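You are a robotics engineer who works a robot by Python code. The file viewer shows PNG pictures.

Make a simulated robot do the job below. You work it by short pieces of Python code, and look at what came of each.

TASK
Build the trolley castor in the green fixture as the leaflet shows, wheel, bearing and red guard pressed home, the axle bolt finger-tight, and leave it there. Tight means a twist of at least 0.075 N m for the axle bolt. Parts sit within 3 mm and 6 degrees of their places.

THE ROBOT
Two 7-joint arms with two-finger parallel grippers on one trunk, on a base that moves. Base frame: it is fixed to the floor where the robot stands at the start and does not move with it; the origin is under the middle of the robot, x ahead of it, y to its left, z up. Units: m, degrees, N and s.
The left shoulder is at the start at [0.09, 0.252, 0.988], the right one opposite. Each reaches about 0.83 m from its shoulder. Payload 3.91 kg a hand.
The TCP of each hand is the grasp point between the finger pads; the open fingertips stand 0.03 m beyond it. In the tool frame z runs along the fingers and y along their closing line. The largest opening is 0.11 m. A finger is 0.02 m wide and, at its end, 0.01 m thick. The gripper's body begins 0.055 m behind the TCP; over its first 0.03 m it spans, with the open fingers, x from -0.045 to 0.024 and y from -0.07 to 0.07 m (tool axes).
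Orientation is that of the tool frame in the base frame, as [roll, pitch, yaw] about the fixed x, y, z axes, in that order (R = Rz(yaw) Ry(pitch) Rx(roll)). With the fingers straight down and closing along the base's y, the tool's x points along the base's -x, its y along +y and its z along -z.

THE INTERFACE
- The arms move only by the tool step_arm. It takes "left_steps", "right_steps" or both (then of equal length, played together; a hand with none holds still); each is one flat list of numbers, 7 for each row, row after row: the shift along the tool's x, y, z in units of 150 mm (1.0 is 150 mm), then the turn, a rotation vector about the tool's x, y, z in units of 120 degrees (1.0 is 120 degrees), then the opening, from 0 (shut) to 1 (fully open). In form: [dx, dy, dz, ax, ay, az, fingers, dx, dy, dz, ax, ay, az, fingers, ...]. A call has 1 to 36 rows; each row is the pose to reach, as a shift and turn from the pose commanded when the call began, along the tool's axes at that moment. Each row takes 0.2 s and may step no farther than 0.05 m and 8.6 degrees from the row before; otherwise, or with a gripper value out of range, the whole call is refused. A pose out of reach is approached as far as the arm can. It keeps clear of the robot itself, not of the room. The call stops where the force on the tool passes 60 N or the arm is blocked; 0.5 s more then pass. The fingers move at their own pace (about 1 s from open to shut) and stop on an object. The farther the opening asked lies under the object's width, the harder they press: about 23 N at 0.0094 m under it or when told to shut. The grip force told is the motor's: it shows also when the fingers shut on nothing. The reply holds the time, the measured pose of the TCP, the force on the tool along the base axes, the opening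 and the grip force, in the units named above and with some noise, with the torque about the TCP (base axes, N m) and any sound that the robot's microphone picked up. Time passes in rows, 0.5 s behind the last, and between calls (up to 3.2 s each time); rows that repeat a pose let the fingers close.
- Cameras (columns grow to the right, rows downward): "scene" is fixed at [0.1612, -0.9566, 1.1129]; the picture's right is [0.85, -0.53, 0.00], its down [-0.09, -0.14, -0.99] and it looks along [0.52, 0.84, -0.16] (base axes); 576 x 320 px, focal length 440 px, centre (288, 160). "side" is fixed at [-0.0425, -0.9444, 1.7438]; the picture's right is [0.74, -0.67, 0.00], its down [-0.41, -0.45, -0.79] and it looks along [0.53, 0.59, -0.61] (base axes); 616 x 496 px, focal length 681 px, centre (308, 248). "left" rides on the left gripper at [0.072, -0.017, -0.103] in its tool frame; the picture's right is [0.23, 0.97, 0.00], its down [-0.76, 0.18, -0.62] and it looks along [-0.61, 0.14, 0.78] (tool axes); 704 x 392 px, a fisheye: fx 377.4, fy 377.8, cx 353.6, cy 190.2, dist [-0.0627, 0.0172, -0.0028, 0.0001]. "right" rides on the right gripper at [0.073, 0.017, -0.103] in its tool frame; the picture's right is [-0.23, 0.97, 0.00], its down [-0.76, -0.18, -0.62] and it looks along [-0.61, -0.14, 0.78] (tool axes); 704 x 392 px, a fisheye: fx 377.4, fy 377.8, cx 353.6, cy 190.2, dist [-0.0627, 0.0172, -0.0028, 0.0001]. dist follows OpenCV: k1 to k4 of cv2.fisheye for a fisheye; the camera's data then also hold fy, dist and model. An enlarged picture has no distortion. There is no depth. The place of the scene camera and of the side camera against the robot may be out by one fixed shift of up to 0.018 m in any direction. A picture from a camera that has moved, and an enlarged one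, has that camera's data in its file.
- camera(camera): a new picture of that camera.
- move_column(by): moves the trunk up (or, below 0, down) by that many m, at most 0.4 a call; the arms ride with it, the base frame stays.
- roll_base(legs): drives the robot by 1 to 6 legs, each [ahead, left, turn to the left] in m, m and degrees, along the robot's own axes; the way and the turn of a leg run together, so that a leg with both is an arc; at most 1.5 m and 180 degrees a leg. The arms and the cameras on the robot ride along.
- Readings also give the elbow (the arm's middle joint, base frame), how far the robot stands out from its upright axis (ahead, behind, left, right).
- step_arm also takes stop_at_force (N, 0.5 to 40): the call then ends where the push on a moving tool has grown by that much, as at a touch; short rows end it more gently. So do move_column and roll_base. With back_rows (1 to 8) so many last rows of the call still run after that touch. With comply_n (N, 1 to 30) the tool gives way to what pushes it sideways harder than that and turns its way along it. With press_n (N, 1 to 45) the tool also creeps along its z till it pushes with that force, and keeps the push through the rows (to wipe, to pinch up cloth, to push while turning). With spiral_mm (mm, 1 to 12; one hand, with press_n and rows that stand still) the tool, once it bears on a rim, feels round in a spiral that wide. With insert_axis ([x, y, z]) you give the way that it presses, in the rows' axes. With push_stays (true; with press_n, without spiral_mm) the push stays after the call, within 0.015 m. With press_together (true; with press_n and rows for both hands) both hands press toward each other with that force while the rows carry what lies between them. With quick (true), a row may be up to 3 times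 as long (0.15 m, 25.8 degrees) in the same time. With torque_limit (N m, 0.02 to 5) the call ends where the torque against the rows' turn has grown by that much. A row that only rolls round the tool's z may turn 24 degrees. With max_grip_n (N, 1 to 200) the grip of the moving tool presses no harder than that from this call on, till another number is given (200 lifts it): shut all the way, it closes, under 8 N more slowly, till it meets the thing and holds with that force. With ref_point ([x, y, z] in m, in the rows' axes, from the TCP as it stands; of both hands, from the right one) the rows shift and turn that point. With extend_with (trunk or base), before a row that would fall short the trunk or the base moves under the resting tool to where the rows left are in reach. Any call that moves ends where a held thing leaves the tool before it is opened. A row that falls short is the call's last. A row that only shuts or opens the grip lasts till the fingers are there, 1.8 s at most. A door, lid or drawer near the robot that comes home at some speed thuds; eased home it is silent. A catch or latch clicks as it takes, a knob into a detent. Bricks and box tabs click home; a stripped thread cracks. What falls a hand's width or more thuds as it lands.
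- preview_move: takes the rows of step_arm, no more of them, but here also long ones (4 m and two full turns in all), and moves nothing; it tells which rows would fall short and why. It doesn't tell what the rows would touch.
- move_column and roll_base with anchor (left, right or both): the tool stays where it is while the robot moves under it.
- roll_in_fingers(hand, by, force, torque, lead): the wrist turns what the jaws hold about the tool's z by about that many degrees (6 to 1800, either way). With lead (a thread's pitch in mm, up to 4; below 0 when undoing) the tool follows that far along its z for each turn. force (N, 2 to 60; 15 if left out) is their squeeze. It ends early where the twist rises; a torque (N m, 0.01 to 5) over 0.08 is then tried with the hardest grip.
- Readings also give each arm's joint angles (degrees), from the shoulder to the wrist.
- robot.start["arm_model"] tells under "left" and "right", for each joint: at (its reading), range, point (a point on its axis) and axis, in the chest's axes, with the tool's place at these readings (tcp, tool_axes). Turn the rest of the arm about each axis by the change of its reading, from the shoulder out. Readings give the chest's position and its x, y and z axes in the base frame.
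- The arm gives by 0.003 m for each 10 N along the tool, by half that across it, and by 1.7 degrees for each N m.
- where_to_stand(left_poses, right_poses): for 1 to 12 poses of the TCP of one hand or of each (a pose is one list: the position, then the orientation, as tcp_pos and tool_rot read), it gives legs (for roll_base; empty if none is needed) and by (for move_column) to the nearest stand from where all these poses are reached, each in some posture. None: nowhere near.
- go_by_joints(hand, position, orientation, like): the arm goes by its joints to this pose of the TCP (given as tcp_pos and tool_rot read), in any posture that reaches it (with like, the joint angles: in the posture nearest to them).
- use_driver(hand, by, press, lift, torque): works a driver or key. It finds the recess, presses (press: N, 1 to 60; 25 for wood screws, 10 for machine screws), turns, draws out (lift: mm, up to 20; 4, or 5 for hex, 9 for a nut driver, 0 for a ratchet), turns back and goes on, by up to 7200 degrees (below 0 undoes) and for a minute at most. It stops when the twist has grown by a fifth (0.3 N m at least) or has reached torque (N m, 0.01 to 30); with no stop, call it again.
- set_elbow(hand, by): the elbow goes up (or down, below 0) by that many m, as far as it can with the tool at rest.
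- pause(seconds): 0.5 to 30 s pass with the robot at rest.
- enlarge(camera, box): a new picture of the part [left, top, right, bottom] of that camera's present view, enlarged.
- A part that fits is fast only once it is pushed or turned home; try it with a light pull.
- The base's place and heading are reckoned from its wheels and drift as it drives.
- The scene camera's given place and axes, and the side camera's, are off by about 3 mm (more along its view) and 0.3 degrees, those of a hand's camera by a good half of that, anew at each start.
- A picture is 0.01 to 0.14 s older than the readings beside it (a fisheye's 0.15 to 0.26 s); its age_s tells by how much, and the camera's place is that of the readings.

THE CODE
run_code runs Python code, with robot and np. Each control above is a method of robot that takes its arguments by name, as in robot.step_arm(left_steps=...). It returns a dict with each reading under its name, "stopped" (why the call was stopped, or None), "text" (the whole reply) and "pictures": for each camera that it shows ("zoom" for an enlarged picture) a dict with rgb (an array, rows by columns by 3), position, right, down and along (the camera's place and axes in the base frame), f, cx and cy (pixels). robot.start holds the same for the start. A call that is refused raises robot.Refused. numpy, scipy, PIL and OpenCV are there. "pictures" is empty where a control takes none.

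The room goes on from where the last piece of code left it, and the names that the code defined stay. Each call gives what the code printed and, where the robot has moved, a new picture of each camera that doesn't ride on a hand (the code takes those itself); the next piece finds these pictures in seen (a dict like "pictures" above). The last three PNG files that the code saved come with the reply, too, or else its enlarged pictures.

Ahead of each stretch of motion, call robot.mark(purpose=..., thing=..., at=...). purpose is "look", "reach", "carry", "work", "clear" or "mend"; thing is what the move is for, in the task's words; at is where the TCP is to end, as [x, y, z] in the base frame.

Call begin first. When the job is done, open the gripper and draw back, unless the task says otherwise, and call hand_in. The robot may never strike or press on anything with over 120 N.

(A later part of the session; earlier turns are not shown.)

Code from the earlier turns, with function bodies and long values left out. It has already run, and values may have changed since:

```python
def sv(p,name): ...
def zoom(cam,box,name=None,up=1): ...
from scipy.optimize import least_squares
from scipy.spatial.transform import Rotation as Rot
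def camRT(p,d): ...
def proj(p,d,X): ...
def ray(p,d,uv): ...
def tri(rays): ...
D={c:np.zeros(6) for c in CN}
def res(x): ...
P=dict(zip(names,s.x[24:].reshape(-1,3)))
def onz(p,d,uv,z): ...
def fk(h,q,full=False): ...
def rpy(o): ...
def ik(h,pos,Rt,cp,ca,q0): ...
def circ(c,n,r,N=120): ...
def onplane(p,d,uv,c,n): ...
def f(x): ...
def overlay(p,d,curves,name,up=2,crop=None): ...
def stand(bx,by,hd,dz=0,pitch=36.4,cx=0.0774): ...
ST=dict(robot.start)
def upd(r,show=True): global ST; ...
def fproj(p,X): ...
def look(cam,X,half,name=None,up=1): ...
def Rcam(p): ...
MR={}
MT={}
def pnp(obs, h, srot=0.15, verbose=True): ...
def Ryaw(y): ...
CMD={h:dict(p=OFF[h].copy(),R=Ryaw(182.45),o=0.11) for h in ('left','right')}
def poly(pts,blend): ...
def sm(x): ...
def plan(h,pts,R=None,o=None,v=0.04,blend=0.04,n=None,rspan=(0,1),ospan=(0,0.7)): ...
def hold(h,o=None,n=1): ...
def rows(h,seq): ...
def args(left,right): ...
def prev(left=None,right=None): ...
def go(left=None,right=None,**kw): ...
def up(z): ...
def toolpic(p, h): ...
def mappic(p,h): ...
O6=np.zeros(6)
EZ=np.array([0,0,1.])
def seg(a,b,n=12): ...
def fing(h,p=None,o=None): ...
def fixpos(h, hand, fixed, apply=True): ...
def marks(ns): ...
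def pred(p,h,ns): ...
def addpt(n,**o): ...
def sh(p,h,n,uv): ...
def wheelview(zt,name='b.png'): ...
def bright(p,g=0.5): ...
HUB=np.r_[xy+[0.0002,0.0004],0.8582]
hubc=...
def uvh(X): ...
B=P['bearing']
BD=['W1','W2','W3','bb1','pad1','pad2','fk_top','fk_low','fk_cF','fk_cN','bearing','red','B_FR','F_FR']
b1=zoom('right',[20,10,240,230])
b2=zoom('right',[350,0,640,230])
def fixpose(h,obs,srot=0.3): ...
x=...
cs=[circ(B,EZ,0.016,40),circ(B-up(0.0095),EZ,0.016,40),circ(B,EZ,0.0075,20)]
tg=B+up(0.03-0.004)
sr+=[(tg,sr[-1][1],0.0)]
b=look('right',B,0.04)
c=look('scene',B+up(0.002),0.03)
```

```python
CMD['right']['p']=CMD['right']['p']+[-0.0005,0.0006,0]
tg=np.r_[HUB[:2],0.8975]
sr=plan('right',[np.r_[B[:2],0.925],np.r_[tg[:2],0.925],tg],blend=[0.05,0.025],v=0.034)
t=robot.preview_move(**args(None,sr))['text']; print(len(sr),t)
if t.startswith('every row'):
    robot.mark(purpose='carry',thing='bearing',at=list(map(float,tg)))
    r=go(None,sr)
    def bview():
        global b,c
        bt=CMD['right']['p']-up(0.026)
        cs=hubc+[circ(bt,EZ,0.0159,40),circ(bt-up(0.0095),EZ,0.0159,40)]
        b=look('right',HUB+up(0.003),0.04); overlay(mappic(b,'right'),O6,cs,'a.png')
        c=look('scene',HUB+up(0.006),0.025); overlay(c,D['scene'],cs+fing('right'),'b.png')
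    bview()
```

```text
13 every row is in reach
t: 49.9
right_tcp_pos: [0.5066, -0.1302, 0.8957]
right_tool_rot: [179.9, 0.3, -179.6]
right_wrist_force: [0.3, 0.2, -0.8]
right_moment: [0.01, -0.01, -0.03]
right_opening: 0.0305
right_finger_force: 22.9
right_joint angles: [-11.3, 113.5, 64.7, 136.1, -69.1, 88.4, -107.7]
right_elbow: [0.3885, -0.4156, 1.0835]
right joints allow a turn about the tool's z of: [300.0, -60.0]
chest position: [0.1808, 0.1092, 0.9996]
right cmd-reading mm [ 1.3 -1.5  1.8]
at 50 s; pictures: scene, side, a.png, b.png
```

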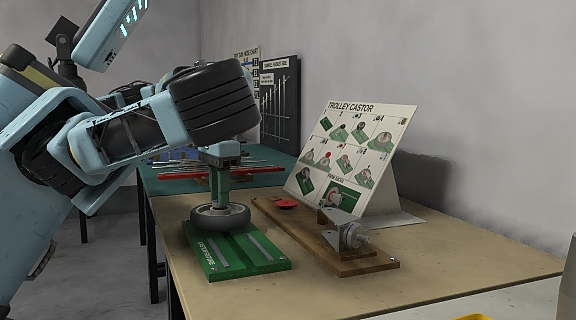

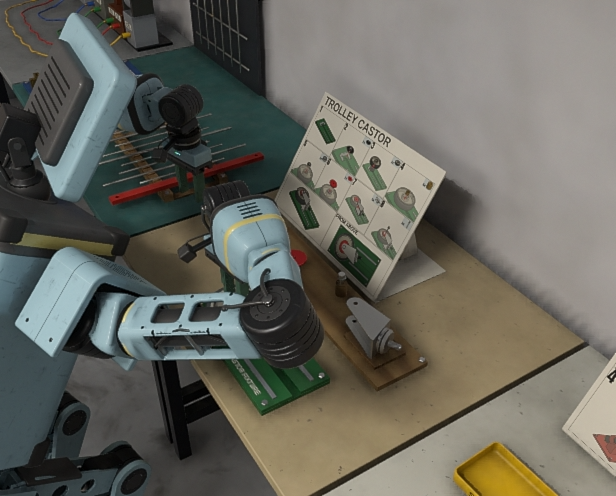

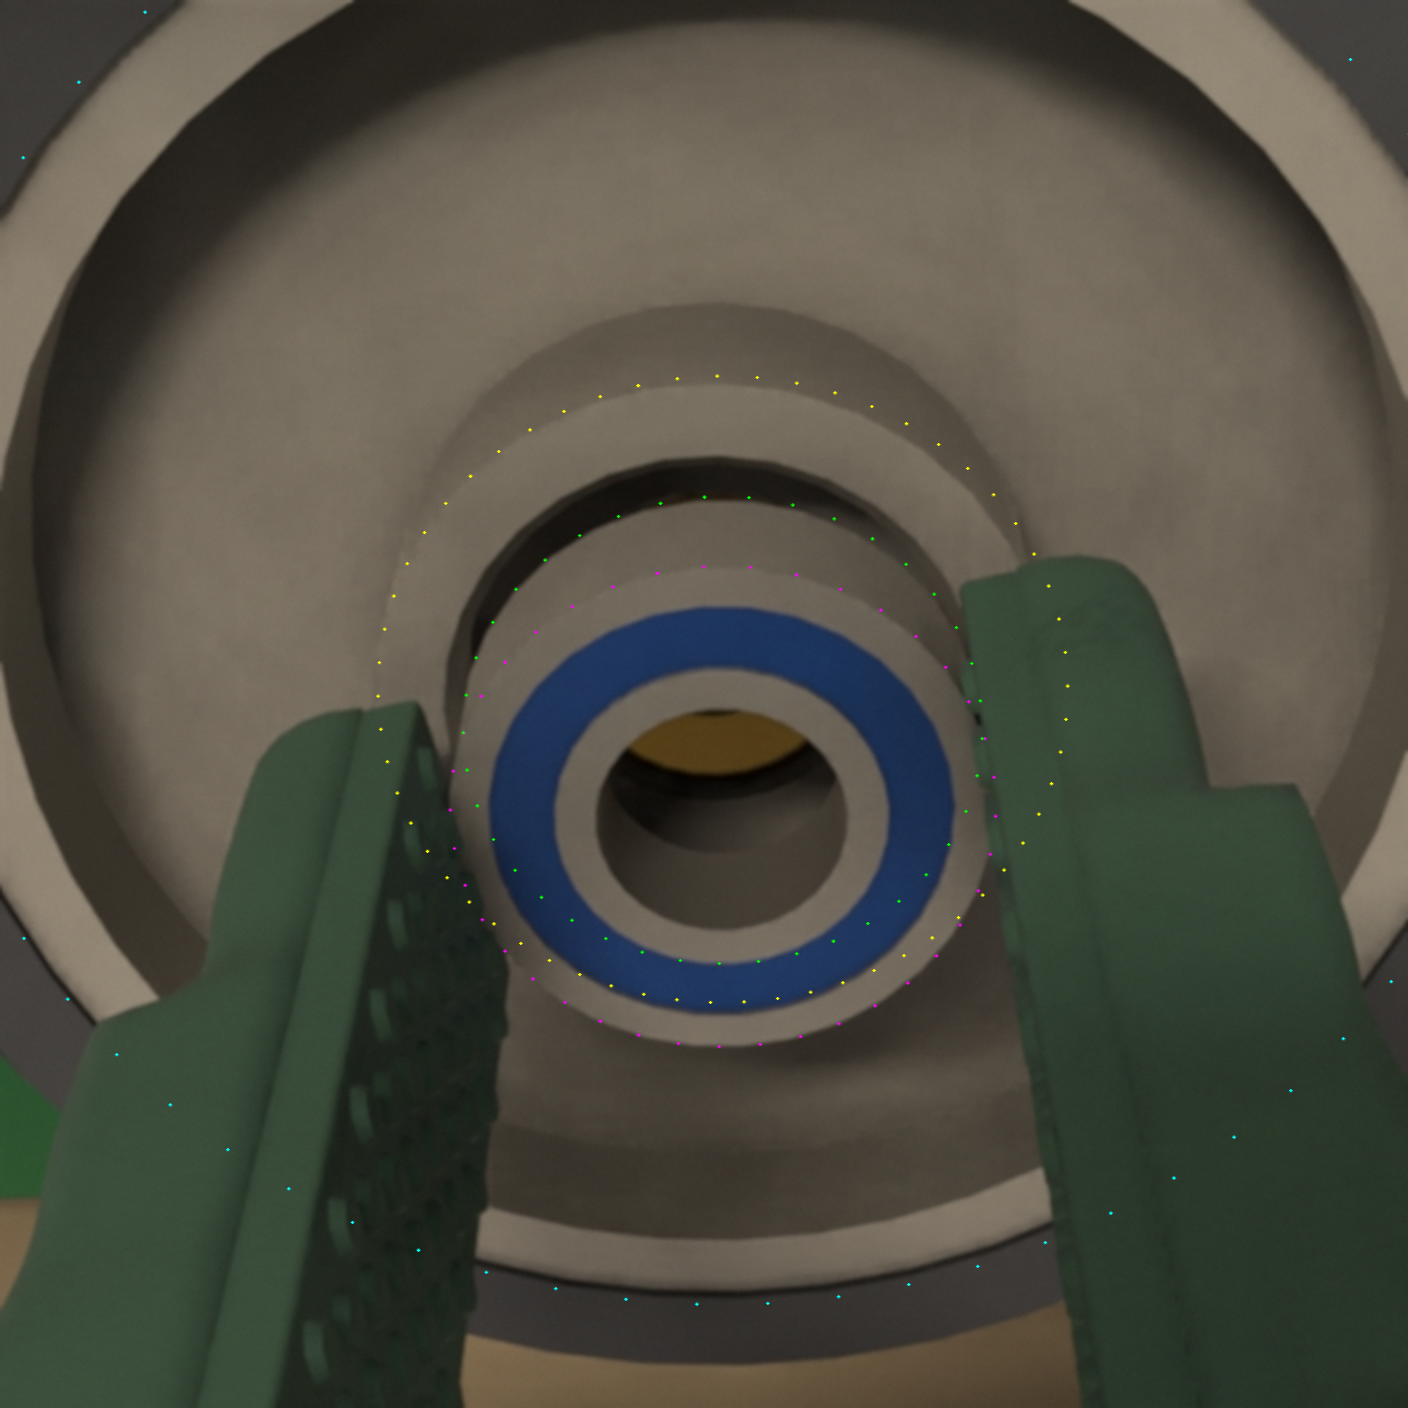

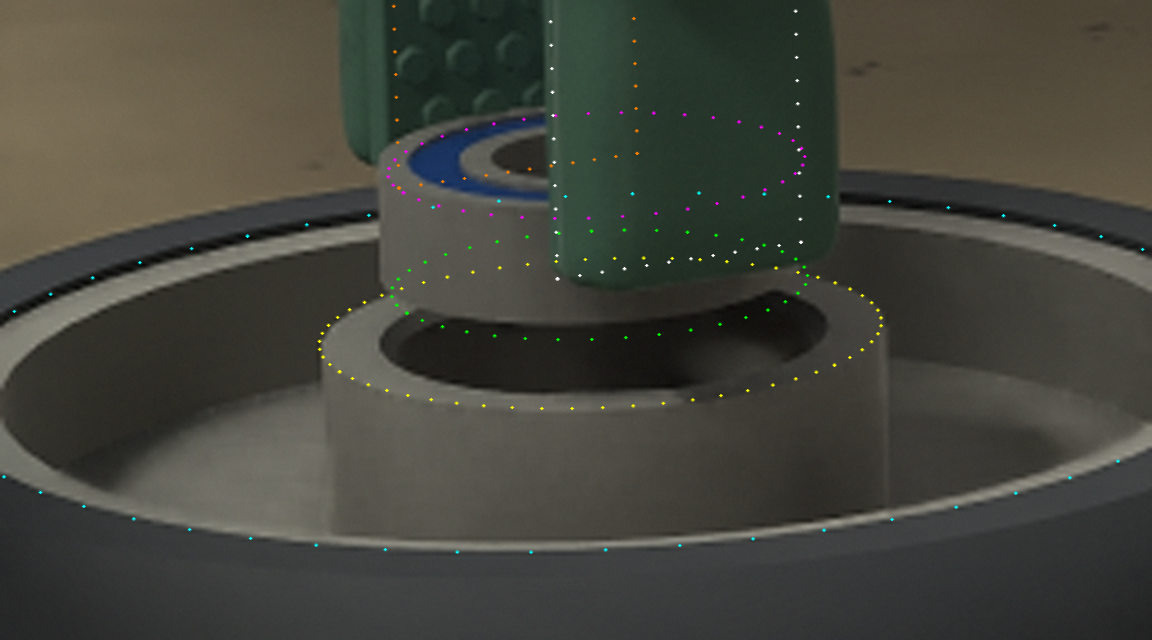

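```python
fixpos('right',[(b,HUB,(-6,2))],[(c,(-12,-11))])
R_=CMD['right']['R']
robot.mark(purpose='carry',thing='bearing',at=[float(HUB[0]),float(HUB[1]),0.888])
r=go(None,[(np.r_[HUB[:2],z],R_,0.0) for z in (0.8965,0.8945,0.8928,0.8912,0.8896,0.8880)],stop_at_force=6)
bview()
```

```text
right actual-believed mm [-0.6  0.5  0.9] res [-0.   1.5  1.6 -0.9]
t: 51.3
right_tcp_pos: [0.5088, -0.1315, 0.8887]
right_tool_rot: [180.0, 0.4, -179.7]
right_wrist_force: [0.3, -1.8, 4.7]
right_moment: [-0.06, 0.03, 0.0]
right_opening: 0.0305
right_finger_force: 23.1
right_joint angles: [-12.2, 113.3, 63.7, 136.5, -70.7, 87.4, -107.5]
right_elbow: [0.3847, -0.4176, 1.0809]
right joints allow a turn about the tool's z of: [300.0, -60.0]
chest position: [0.1806, 0.1093, 0.9997]
right cmd-reading mm [-0.9 -0.2 -0.7]
at 51 s; pictures: scene, side, a.png, b.png
```

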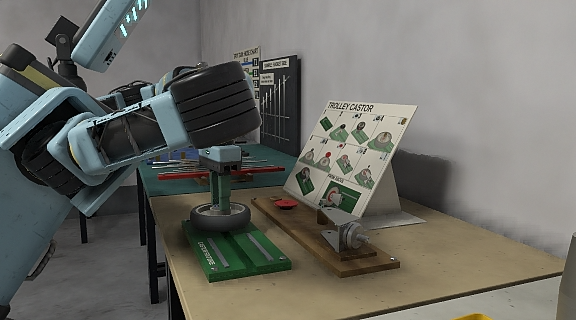

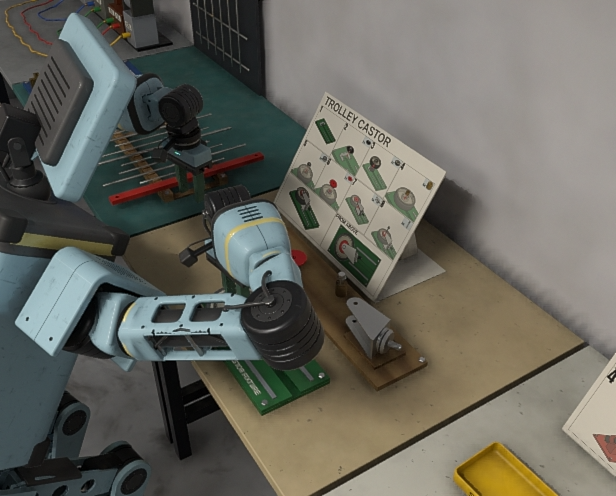

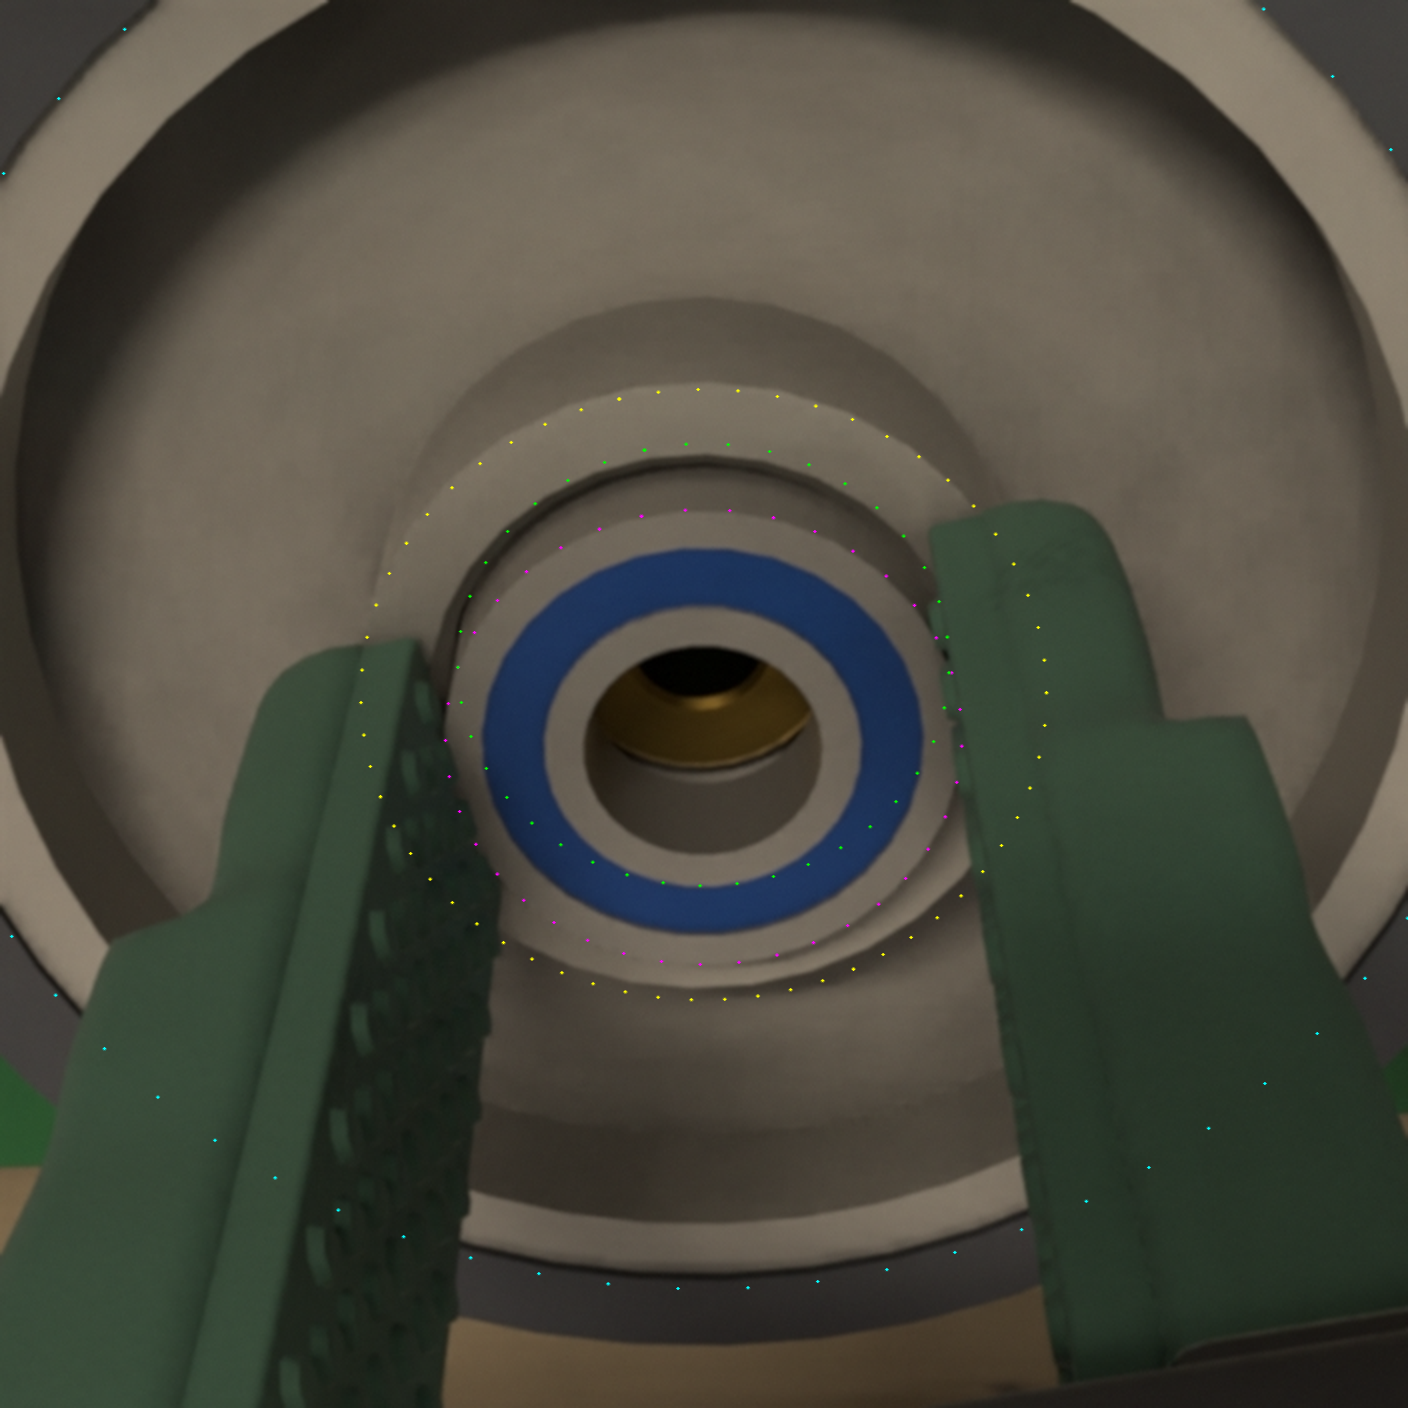

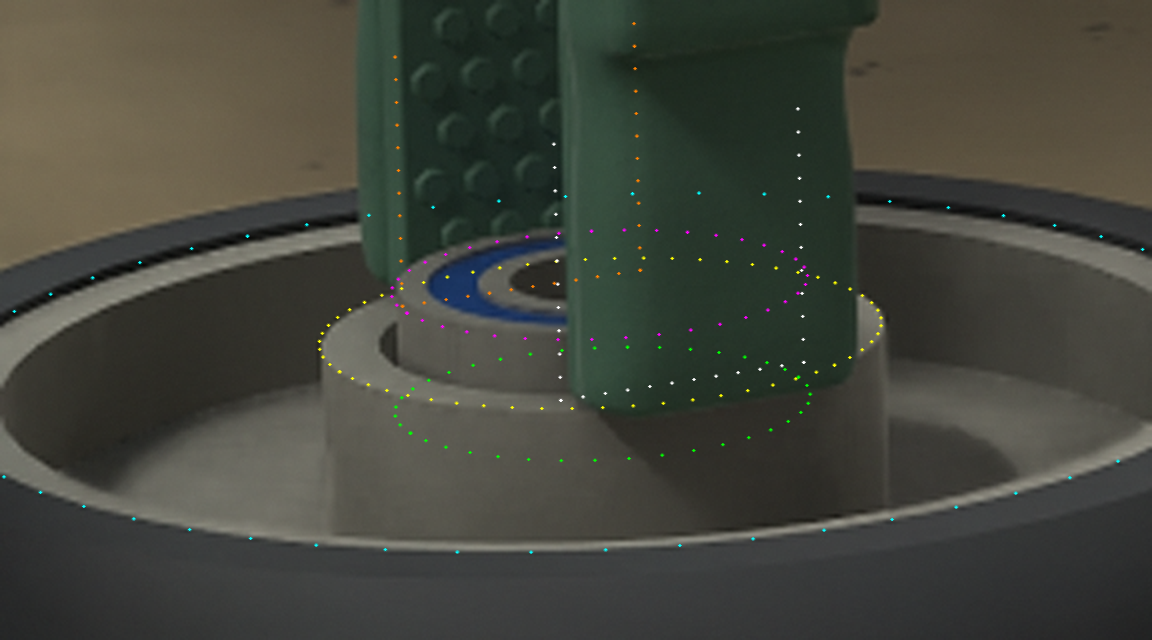

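```python
h2=HUB[:2]+[-0.0003,0]
robot.mark(purpose='work',thing='bearing',at=[float(h2[0]),float(h2[1]),0.897])
r=go(None,[(np.r_[h2,0.8895],R_,0.0),(np.r_[h2,0.8895],R_,0.038),(np.r_[h2,0.894],R_,0.038),(np.r_[h2,0.8985],R_,0.038),(np.r_[h2,0.8985],R_,0.0)])
cs=hubc+[circ(HUB+up(0.003),EZ,0.0159,40)]
b=look('right',HUB+up(0.003),0.04); overlay(mappic(b,'right'),O6,cs,'a.png',1)
c=look('scene',HUB+up(0.006),0.025); overlay(c,D['scene'],cs+fing('right'),'b.png');
```

```text
t: 53.3
right_tcp_pos: [0.5064, -0.1321, 0.8969]
right_tool_rot: [179.9, 0.4, -179.6]
right_wrist_force: [-0.5, 0.2, 0.2]
right_moment: [0.01, -0.02, 0.04]
right_opening: 0.0
right_finger_force: 18.1
right_joint angles: [-11.0, 113.3, 64.2, 136.3, -69.2, 88.3, -107.7]
right_elbow: [0.3879, -0.4154, 1.0831]
right joints allow a turn about the tool's z of: [300.0, -60.0]
chest position: [0.1808, 0.1092, 0.9996]
right cmd-reading mm [1.2 0.4 1.6]
at 53 s; pictures: scene, side, a.png, b.png
```

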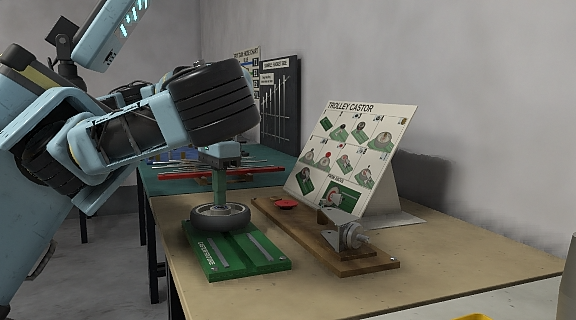

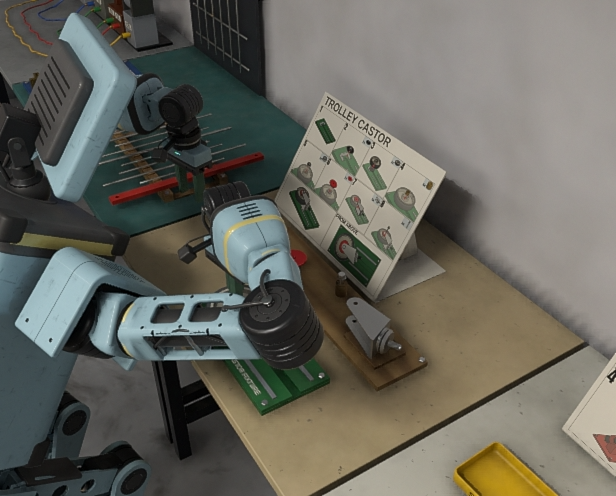

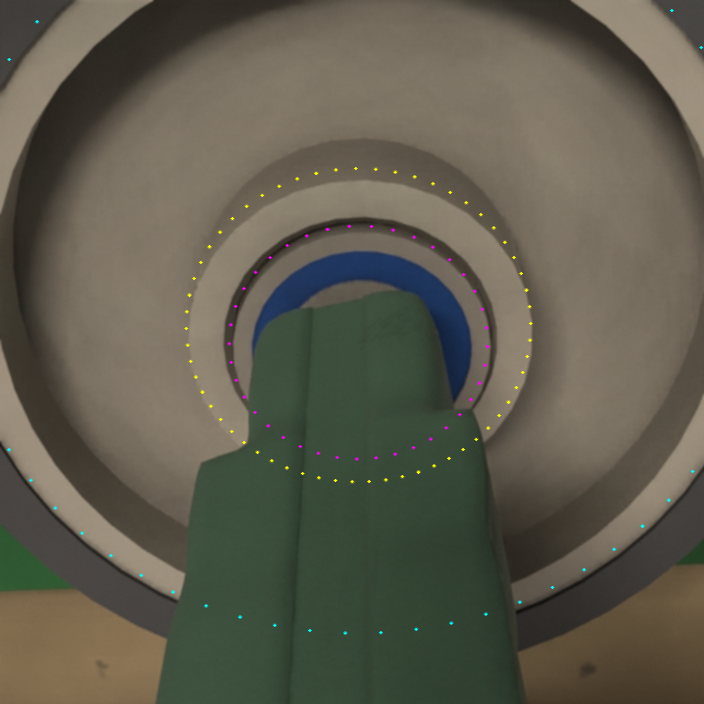

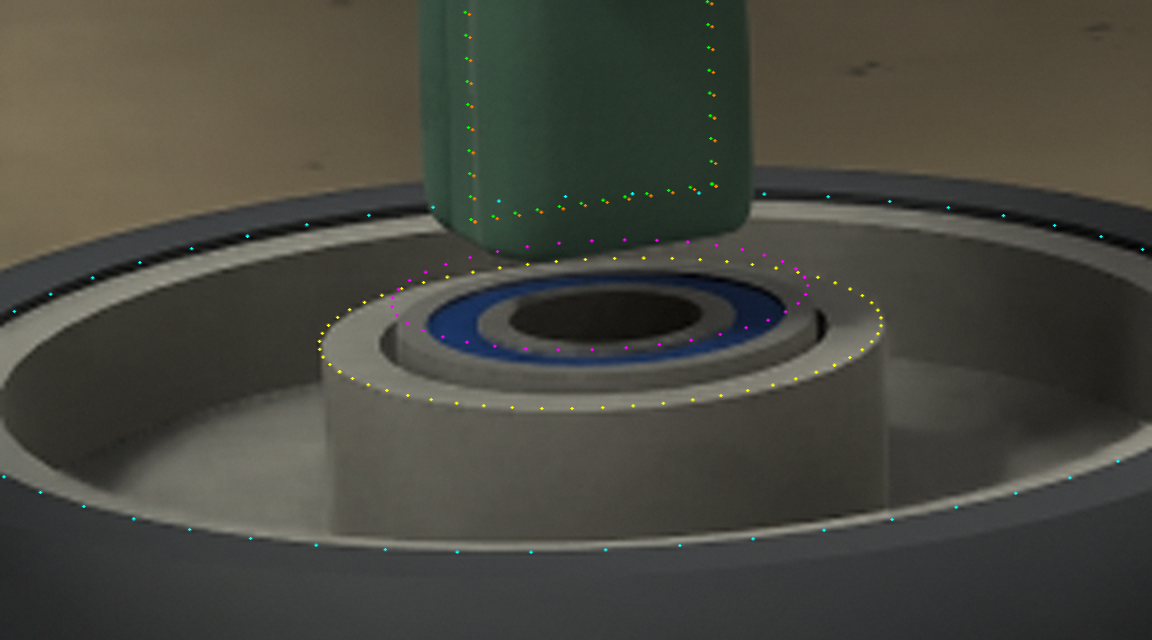

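```python
h2=HUB[:2]+[0.0003,0]
robot.mark(purpose='work',thing='bearing',at=[float(h2[0]),float(h2[1]),0.888])
r=robot.step_arm(**args(None,[(np.r_[h2,0.894],R_,0.0),(np.r_[h2,0.8905],R_,0.0)])); CMD['right']['p']=np.r_[h2,0.8905]; print(r['right_wrist_force'],r['right_tcp_pos'])
r=go(None,hold('right',0.0,9),press_n=40)
cs=hubc+[circ(HUB,EZ,0.0159,40)]
c=look('scene',HUB+up(0.006),0.025); overlay(c,D['scene'],cs,'b.png');
```

```text
[0.1, -0.7, 0.8] [0.5079, -0.1322, 0.8888]
t: 56.0
right_tcp_pos: [0.5069, -0.1323, 0.8874]
right_tool_rot: [180.0, 0.5, -179.8]
right_wrist_force: [-0.4, -5.4, 40.4]
right_mean force: [-0.89, -4.81, 33.34]
right_moment: [-0.12, 0.32, 0.02]
right_opening: 0.0
right_finger_force: 17.8
right_joint angles: [-11.8, 113.3, 63.1, 136.5, -70.9, 87.1, -107.7]
right_elbow: [0.3888, -0.4169, 1.0829]
right joints allow a turn about the tool's z of: [300.0, -60.0]
chest position: [0.1776, 0.1085, 1.0]
heard: snap
right cmd-reading mm [1.3 0.6 3.1]
at 56 s; pictures: scene, side, b.png
```

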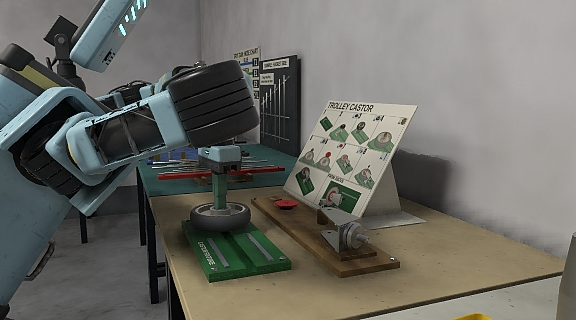

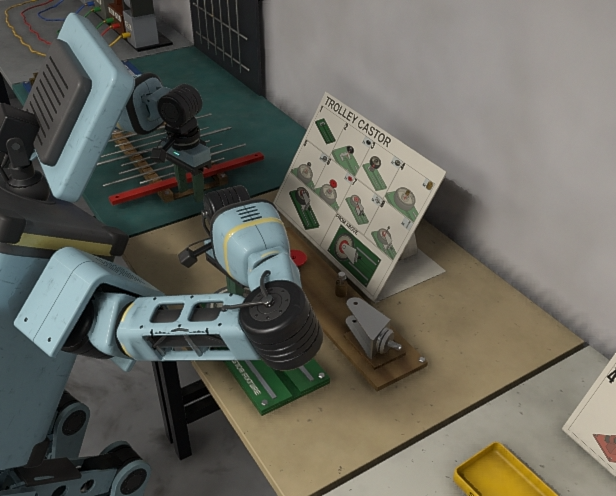

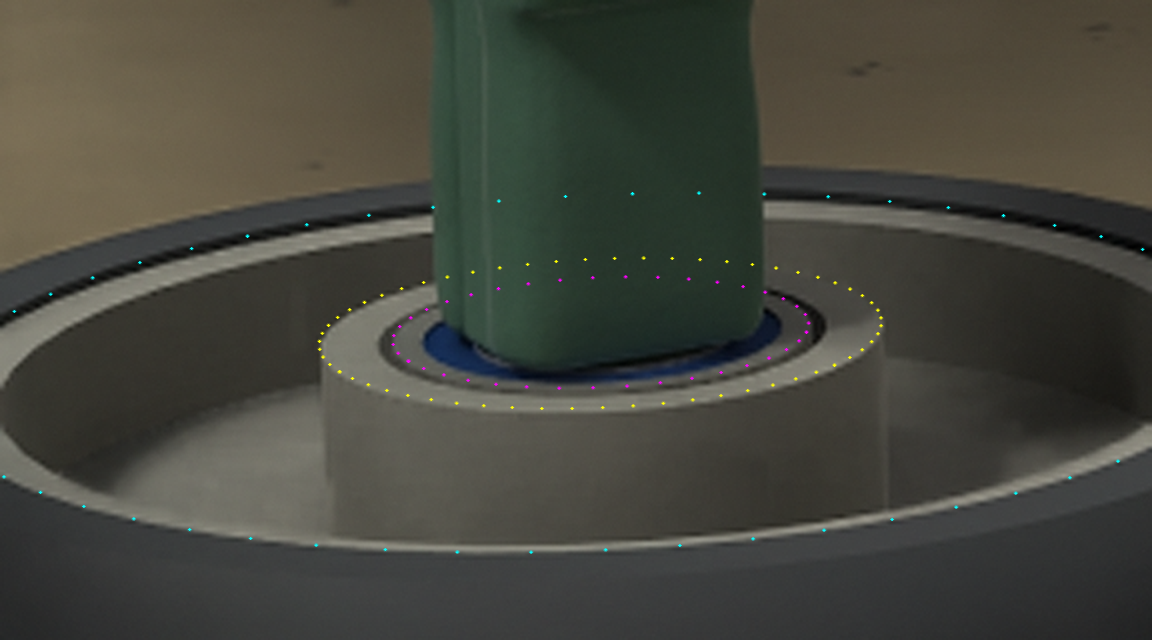

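```python
CMD['right']['p']=np.r_[h2,0.8725]
RG=P['red']; tg=RG+up(0.042)
sr=plan('right',[np.r_[h2,0.925],np.r_[RG[:2],0.91],tg],o=0.074,blend=[0.025,0.035],ospan=(0.27,0.75),v=0.036)
t=robot.preview_move(**args(None,sr))['text']; print(len(sr),t)
if t.startswith('every row'):
    robot.mark(purpose='reach',thing='red guard',at=list(map(float,tg)))
    r=go(None,sr)
    cs=[circ(RG-up(0.001),EZ,0.029,60),circ(RG,EZ,0.0055,20)]
    b=look('right',RG,0.05); overlay(mappic(b,'right'),O6,cs,'a.png'); pred(b,'right',['red'])
    c=look('scene',RG+up(0.008),0.03); overlay(c,D['scene'],fing('right')+cs,'b.png')
    cw=look('scene',HUB,0.025); overlay(cw,D['scene'],hubc,'c.png')
```

```text
12 every row is in reach
t: 58.8
right_tcp_pos: [0.7071, -0.0661, 0.8702]
right_tool_rot: [179.8, 0.2, -179.7]
right_wrist_force: [0.4, 1.4, 0.4]
right_moment: [-0.03, -0.02, -0.01]
right_opening: 0.0741
right_finger_force: 0.0
right_joint angles: [-27.0, 141.3, 63.3, 91.5, -69.6, 80.4, -127.1]
right_elbow: [0.5023, -0.2934, 1.0988]
right joints allow a turn about the tool's z of: [300.0, -40.0]
chest position: [0.181, 0.11, 0.9986]
right cmd-reading mm [ 1.  -0.7 -2. ]
{'red': (727, 764)}
at 59 s; pictures: scene, side, a.png, b.png, c.png
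```

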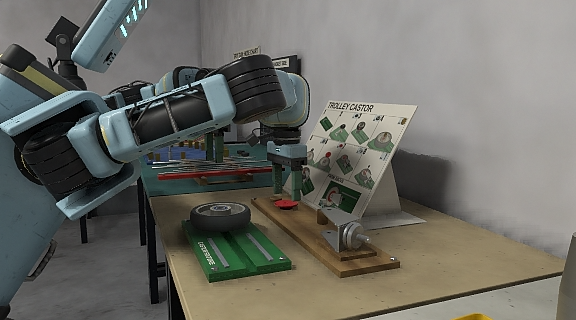

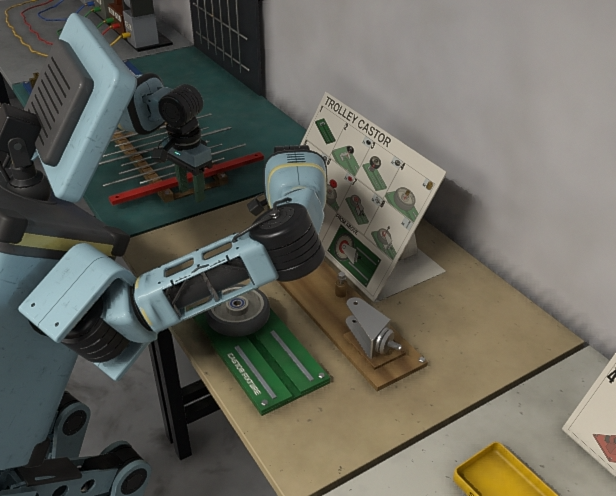

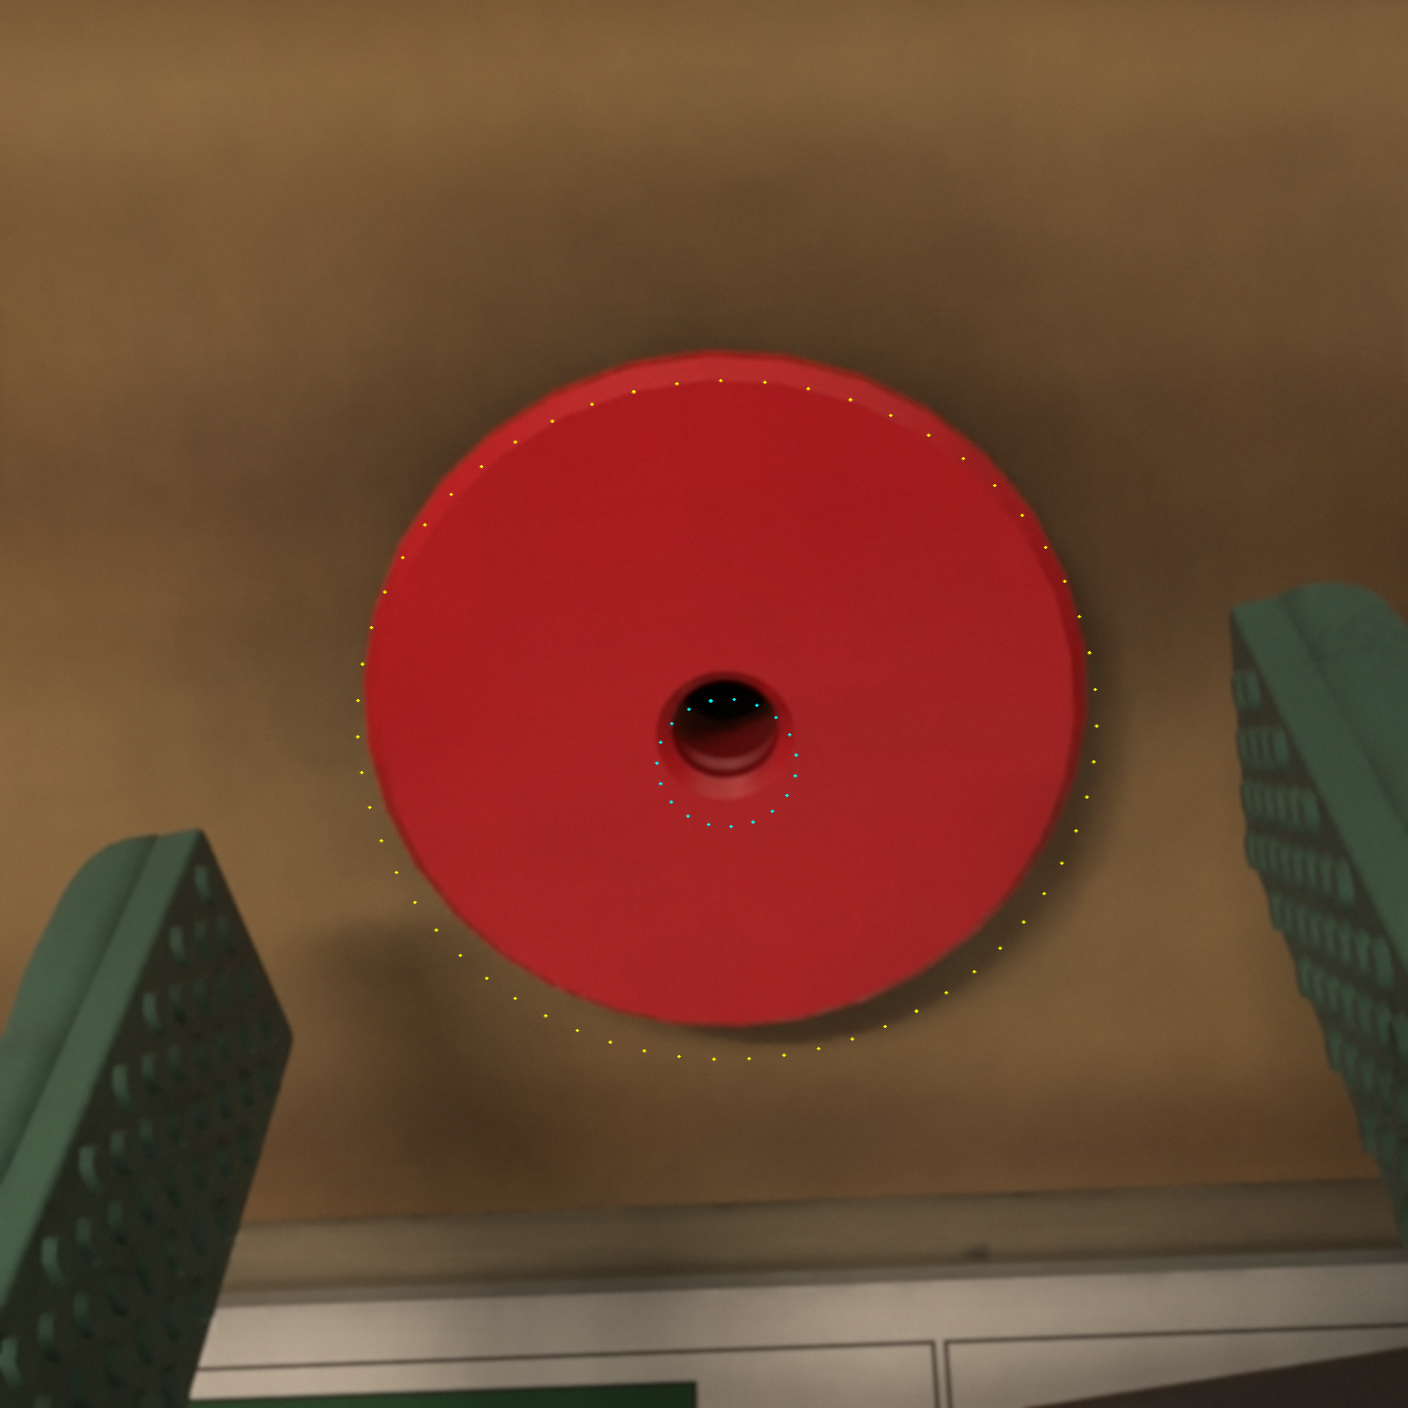

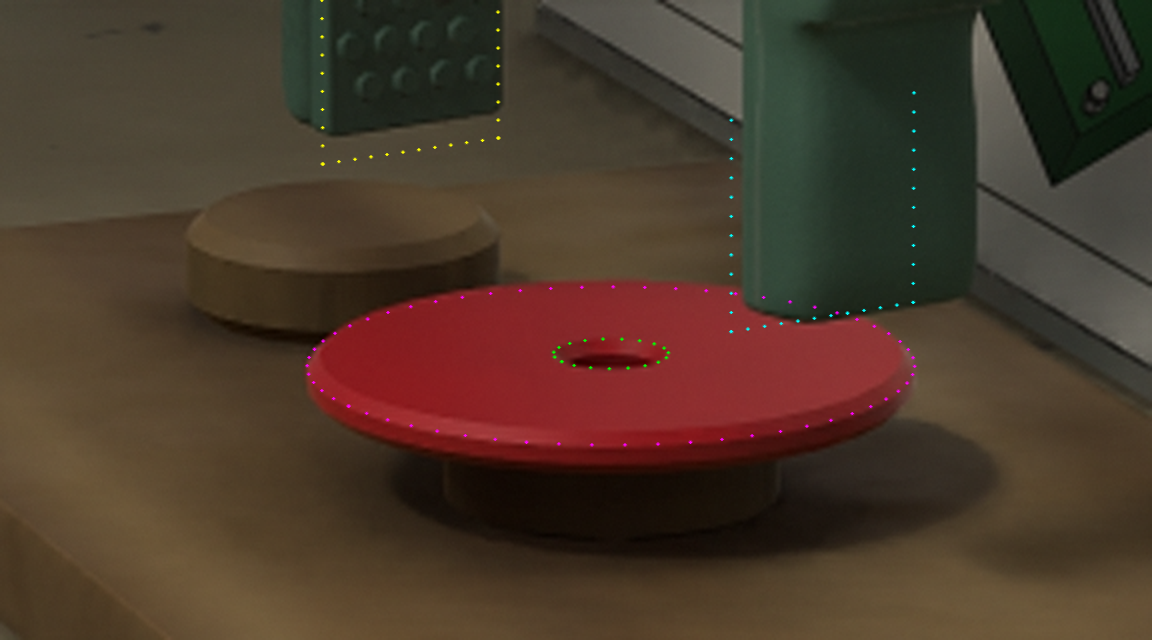

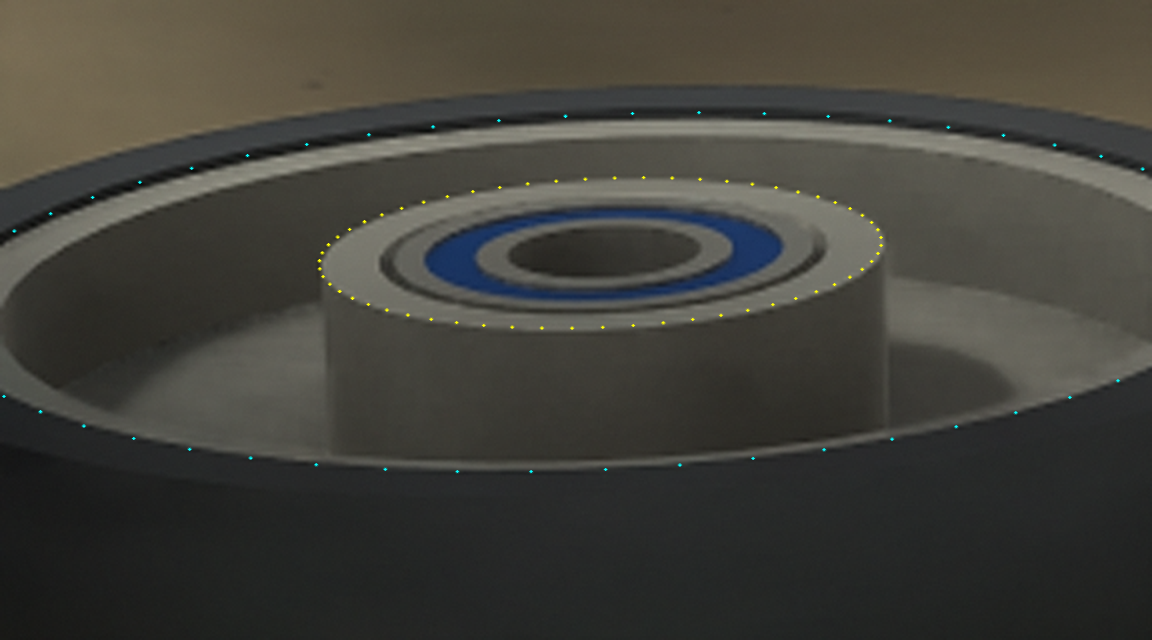

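```python
dp=fixpos('right',[(b,RG,(-1,-28))],[(c,(7,-28))],apply=False); CMD['right']['p']=CMD['right']['p']+dp*[0.5,0.5,1]
tg=RG+up(0.03-0.006)
robot.mark(purpose='reach',thing='red guard',at=list(map(float,tg)))
sr=plan('right',[tg],v=0.011); sr+=[(tg,sr[-1][1],0.0)]
r=go(None,sr)
b=look('right',RG,0.05); overlay(mappic(b,'right'),O6,cs,'a.png',2,[100,250,1350,1150])
c=look('scene',RG+up(0.002),0.03); overlay(c,D['scene'],fing('right')+cs,'b.png');
```

```text
right actual-believed mm [ 0.9 -0.1  2.7] res [-0.3  1.6  1.8 -0.9]
t: 60.6
right_tcp_pos: [0.7064, -0.0652, 0.8471]
right_tool_rot: [179.8, 0.2, -179.7]
right_wrist_force: [1.3, 0.3, 0.0]
right_moment: [-0.02, 0.0, -0.01]
right_opening: 0.0563
right_finger_force: 22.9
right_joint angles: [-28.4, 141.1, 62.0, 92.7, -70.9, 77.9, -126.3]
right_elbow: [0.5034, -0.2942, 1.0922]
right joints allow a turn about the tool's z of: [300.0, -40.0]
chest position: [0.1811, 0.11, 0.9985]
right cmd-reading mm [ 1.7 -1.6  3.1]
at 61 s; pictures: scene, side, a.png, b.png
```

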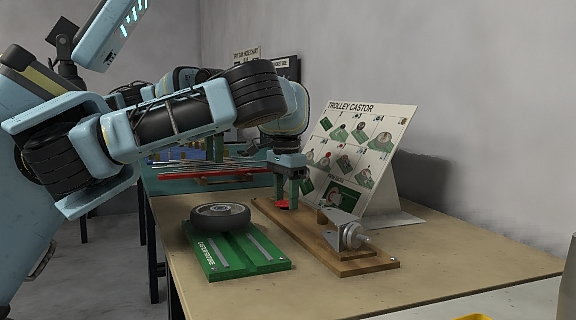

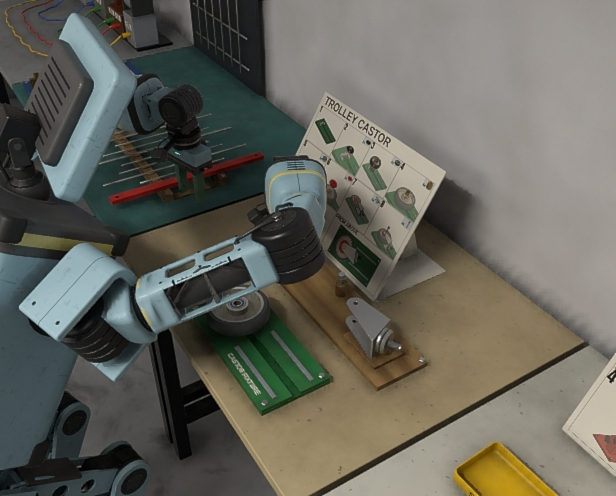

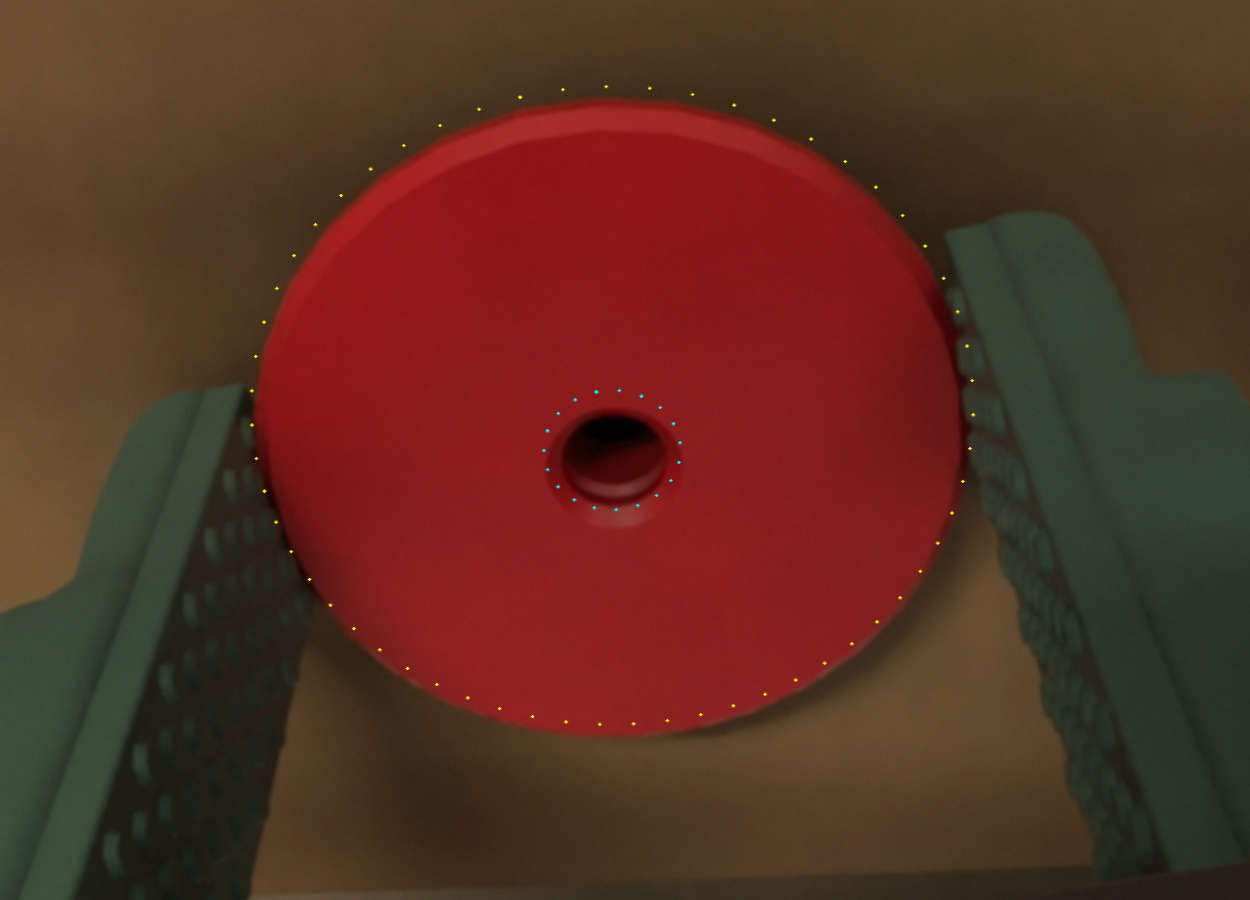

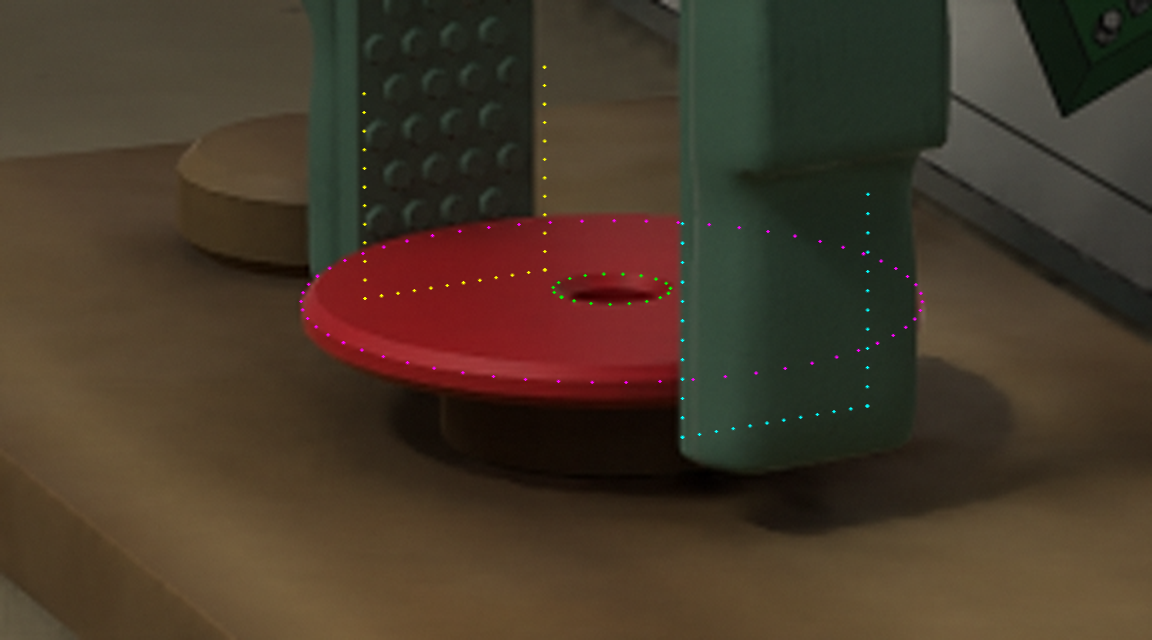

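```python
dp=fixpos('right',[(b,RG,(2,17))],[(c,(-5,17))],apply=False)
INH=RG-(CMD['right']['p']+dp); print(INH); CMD['right']['p']=CMD['right']['p']+dp*0.6
tg=np.r_[HUB[:2],0.8745]-INH
sr=plan('right',[np.r_[CMD['right']['p'][:2],0.925],np.r_[tg[:2],0.925],tg],blend=[0.05,0.025],v=0.034)
t=robot.preview_move(**args(None,sr))['text']; print(len(sr),t)
def rview():
    global b,c
    gt=CMD['right']['p']+INH
    cs=hubc+[circ(gt-up(0.001),EZ,0.0288,60),circ(gt,EZ,0.0055,20),circ(gt-up(0.012),EZ,0.0072,20)]
    b=look('right',HUB+up(0.003),0.06); overlay(mappic(b,'right'),O6,cs,'a.png')
    c=look('scene',HUB+up(0.006),0.025); overlay(c,D['scene'],cs+fing('right'),'b.png')
if t.startswith('every row'):
    robot.mark(purpose='carry',thing='red guard',at=list(map(float,tg)))
    r=go(None,sr); rview()
```

```text
right actual-believed mm [-0.6 -0.  -1.6] res [ 0.1 -0.5 -0.5  0.3]
[ 0.0006  0.     -0.0224]
13 every row is in reach
t: 63.6
right_tcp_pos: [0.506, -0.1314, 0.8949]
right_tool_rot: [179.8, 0.2, -179.7]
right_wrist_force: [-0.6, -0.3, -0.8]
right_moment: [-0.02, 0.02, -0.01]
right_opening: 0.0563
right_finger_force: 23.0
right_joint angles: [-10.2, 113.6, 62.9, 136.4, -69.2, 87.5, -107.8]
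right_elbow: [0.3852, -0.4168, 1.0867]
right joints allow a turn about the tool's z of: [300.0, -60.0]
chest position: [0.18, 0.1089, 0.9996]
right cmd-reading mm [ 1.3 -0.3  2. ]
at 64 s; pictures: scene, side, a.png, b.png
```

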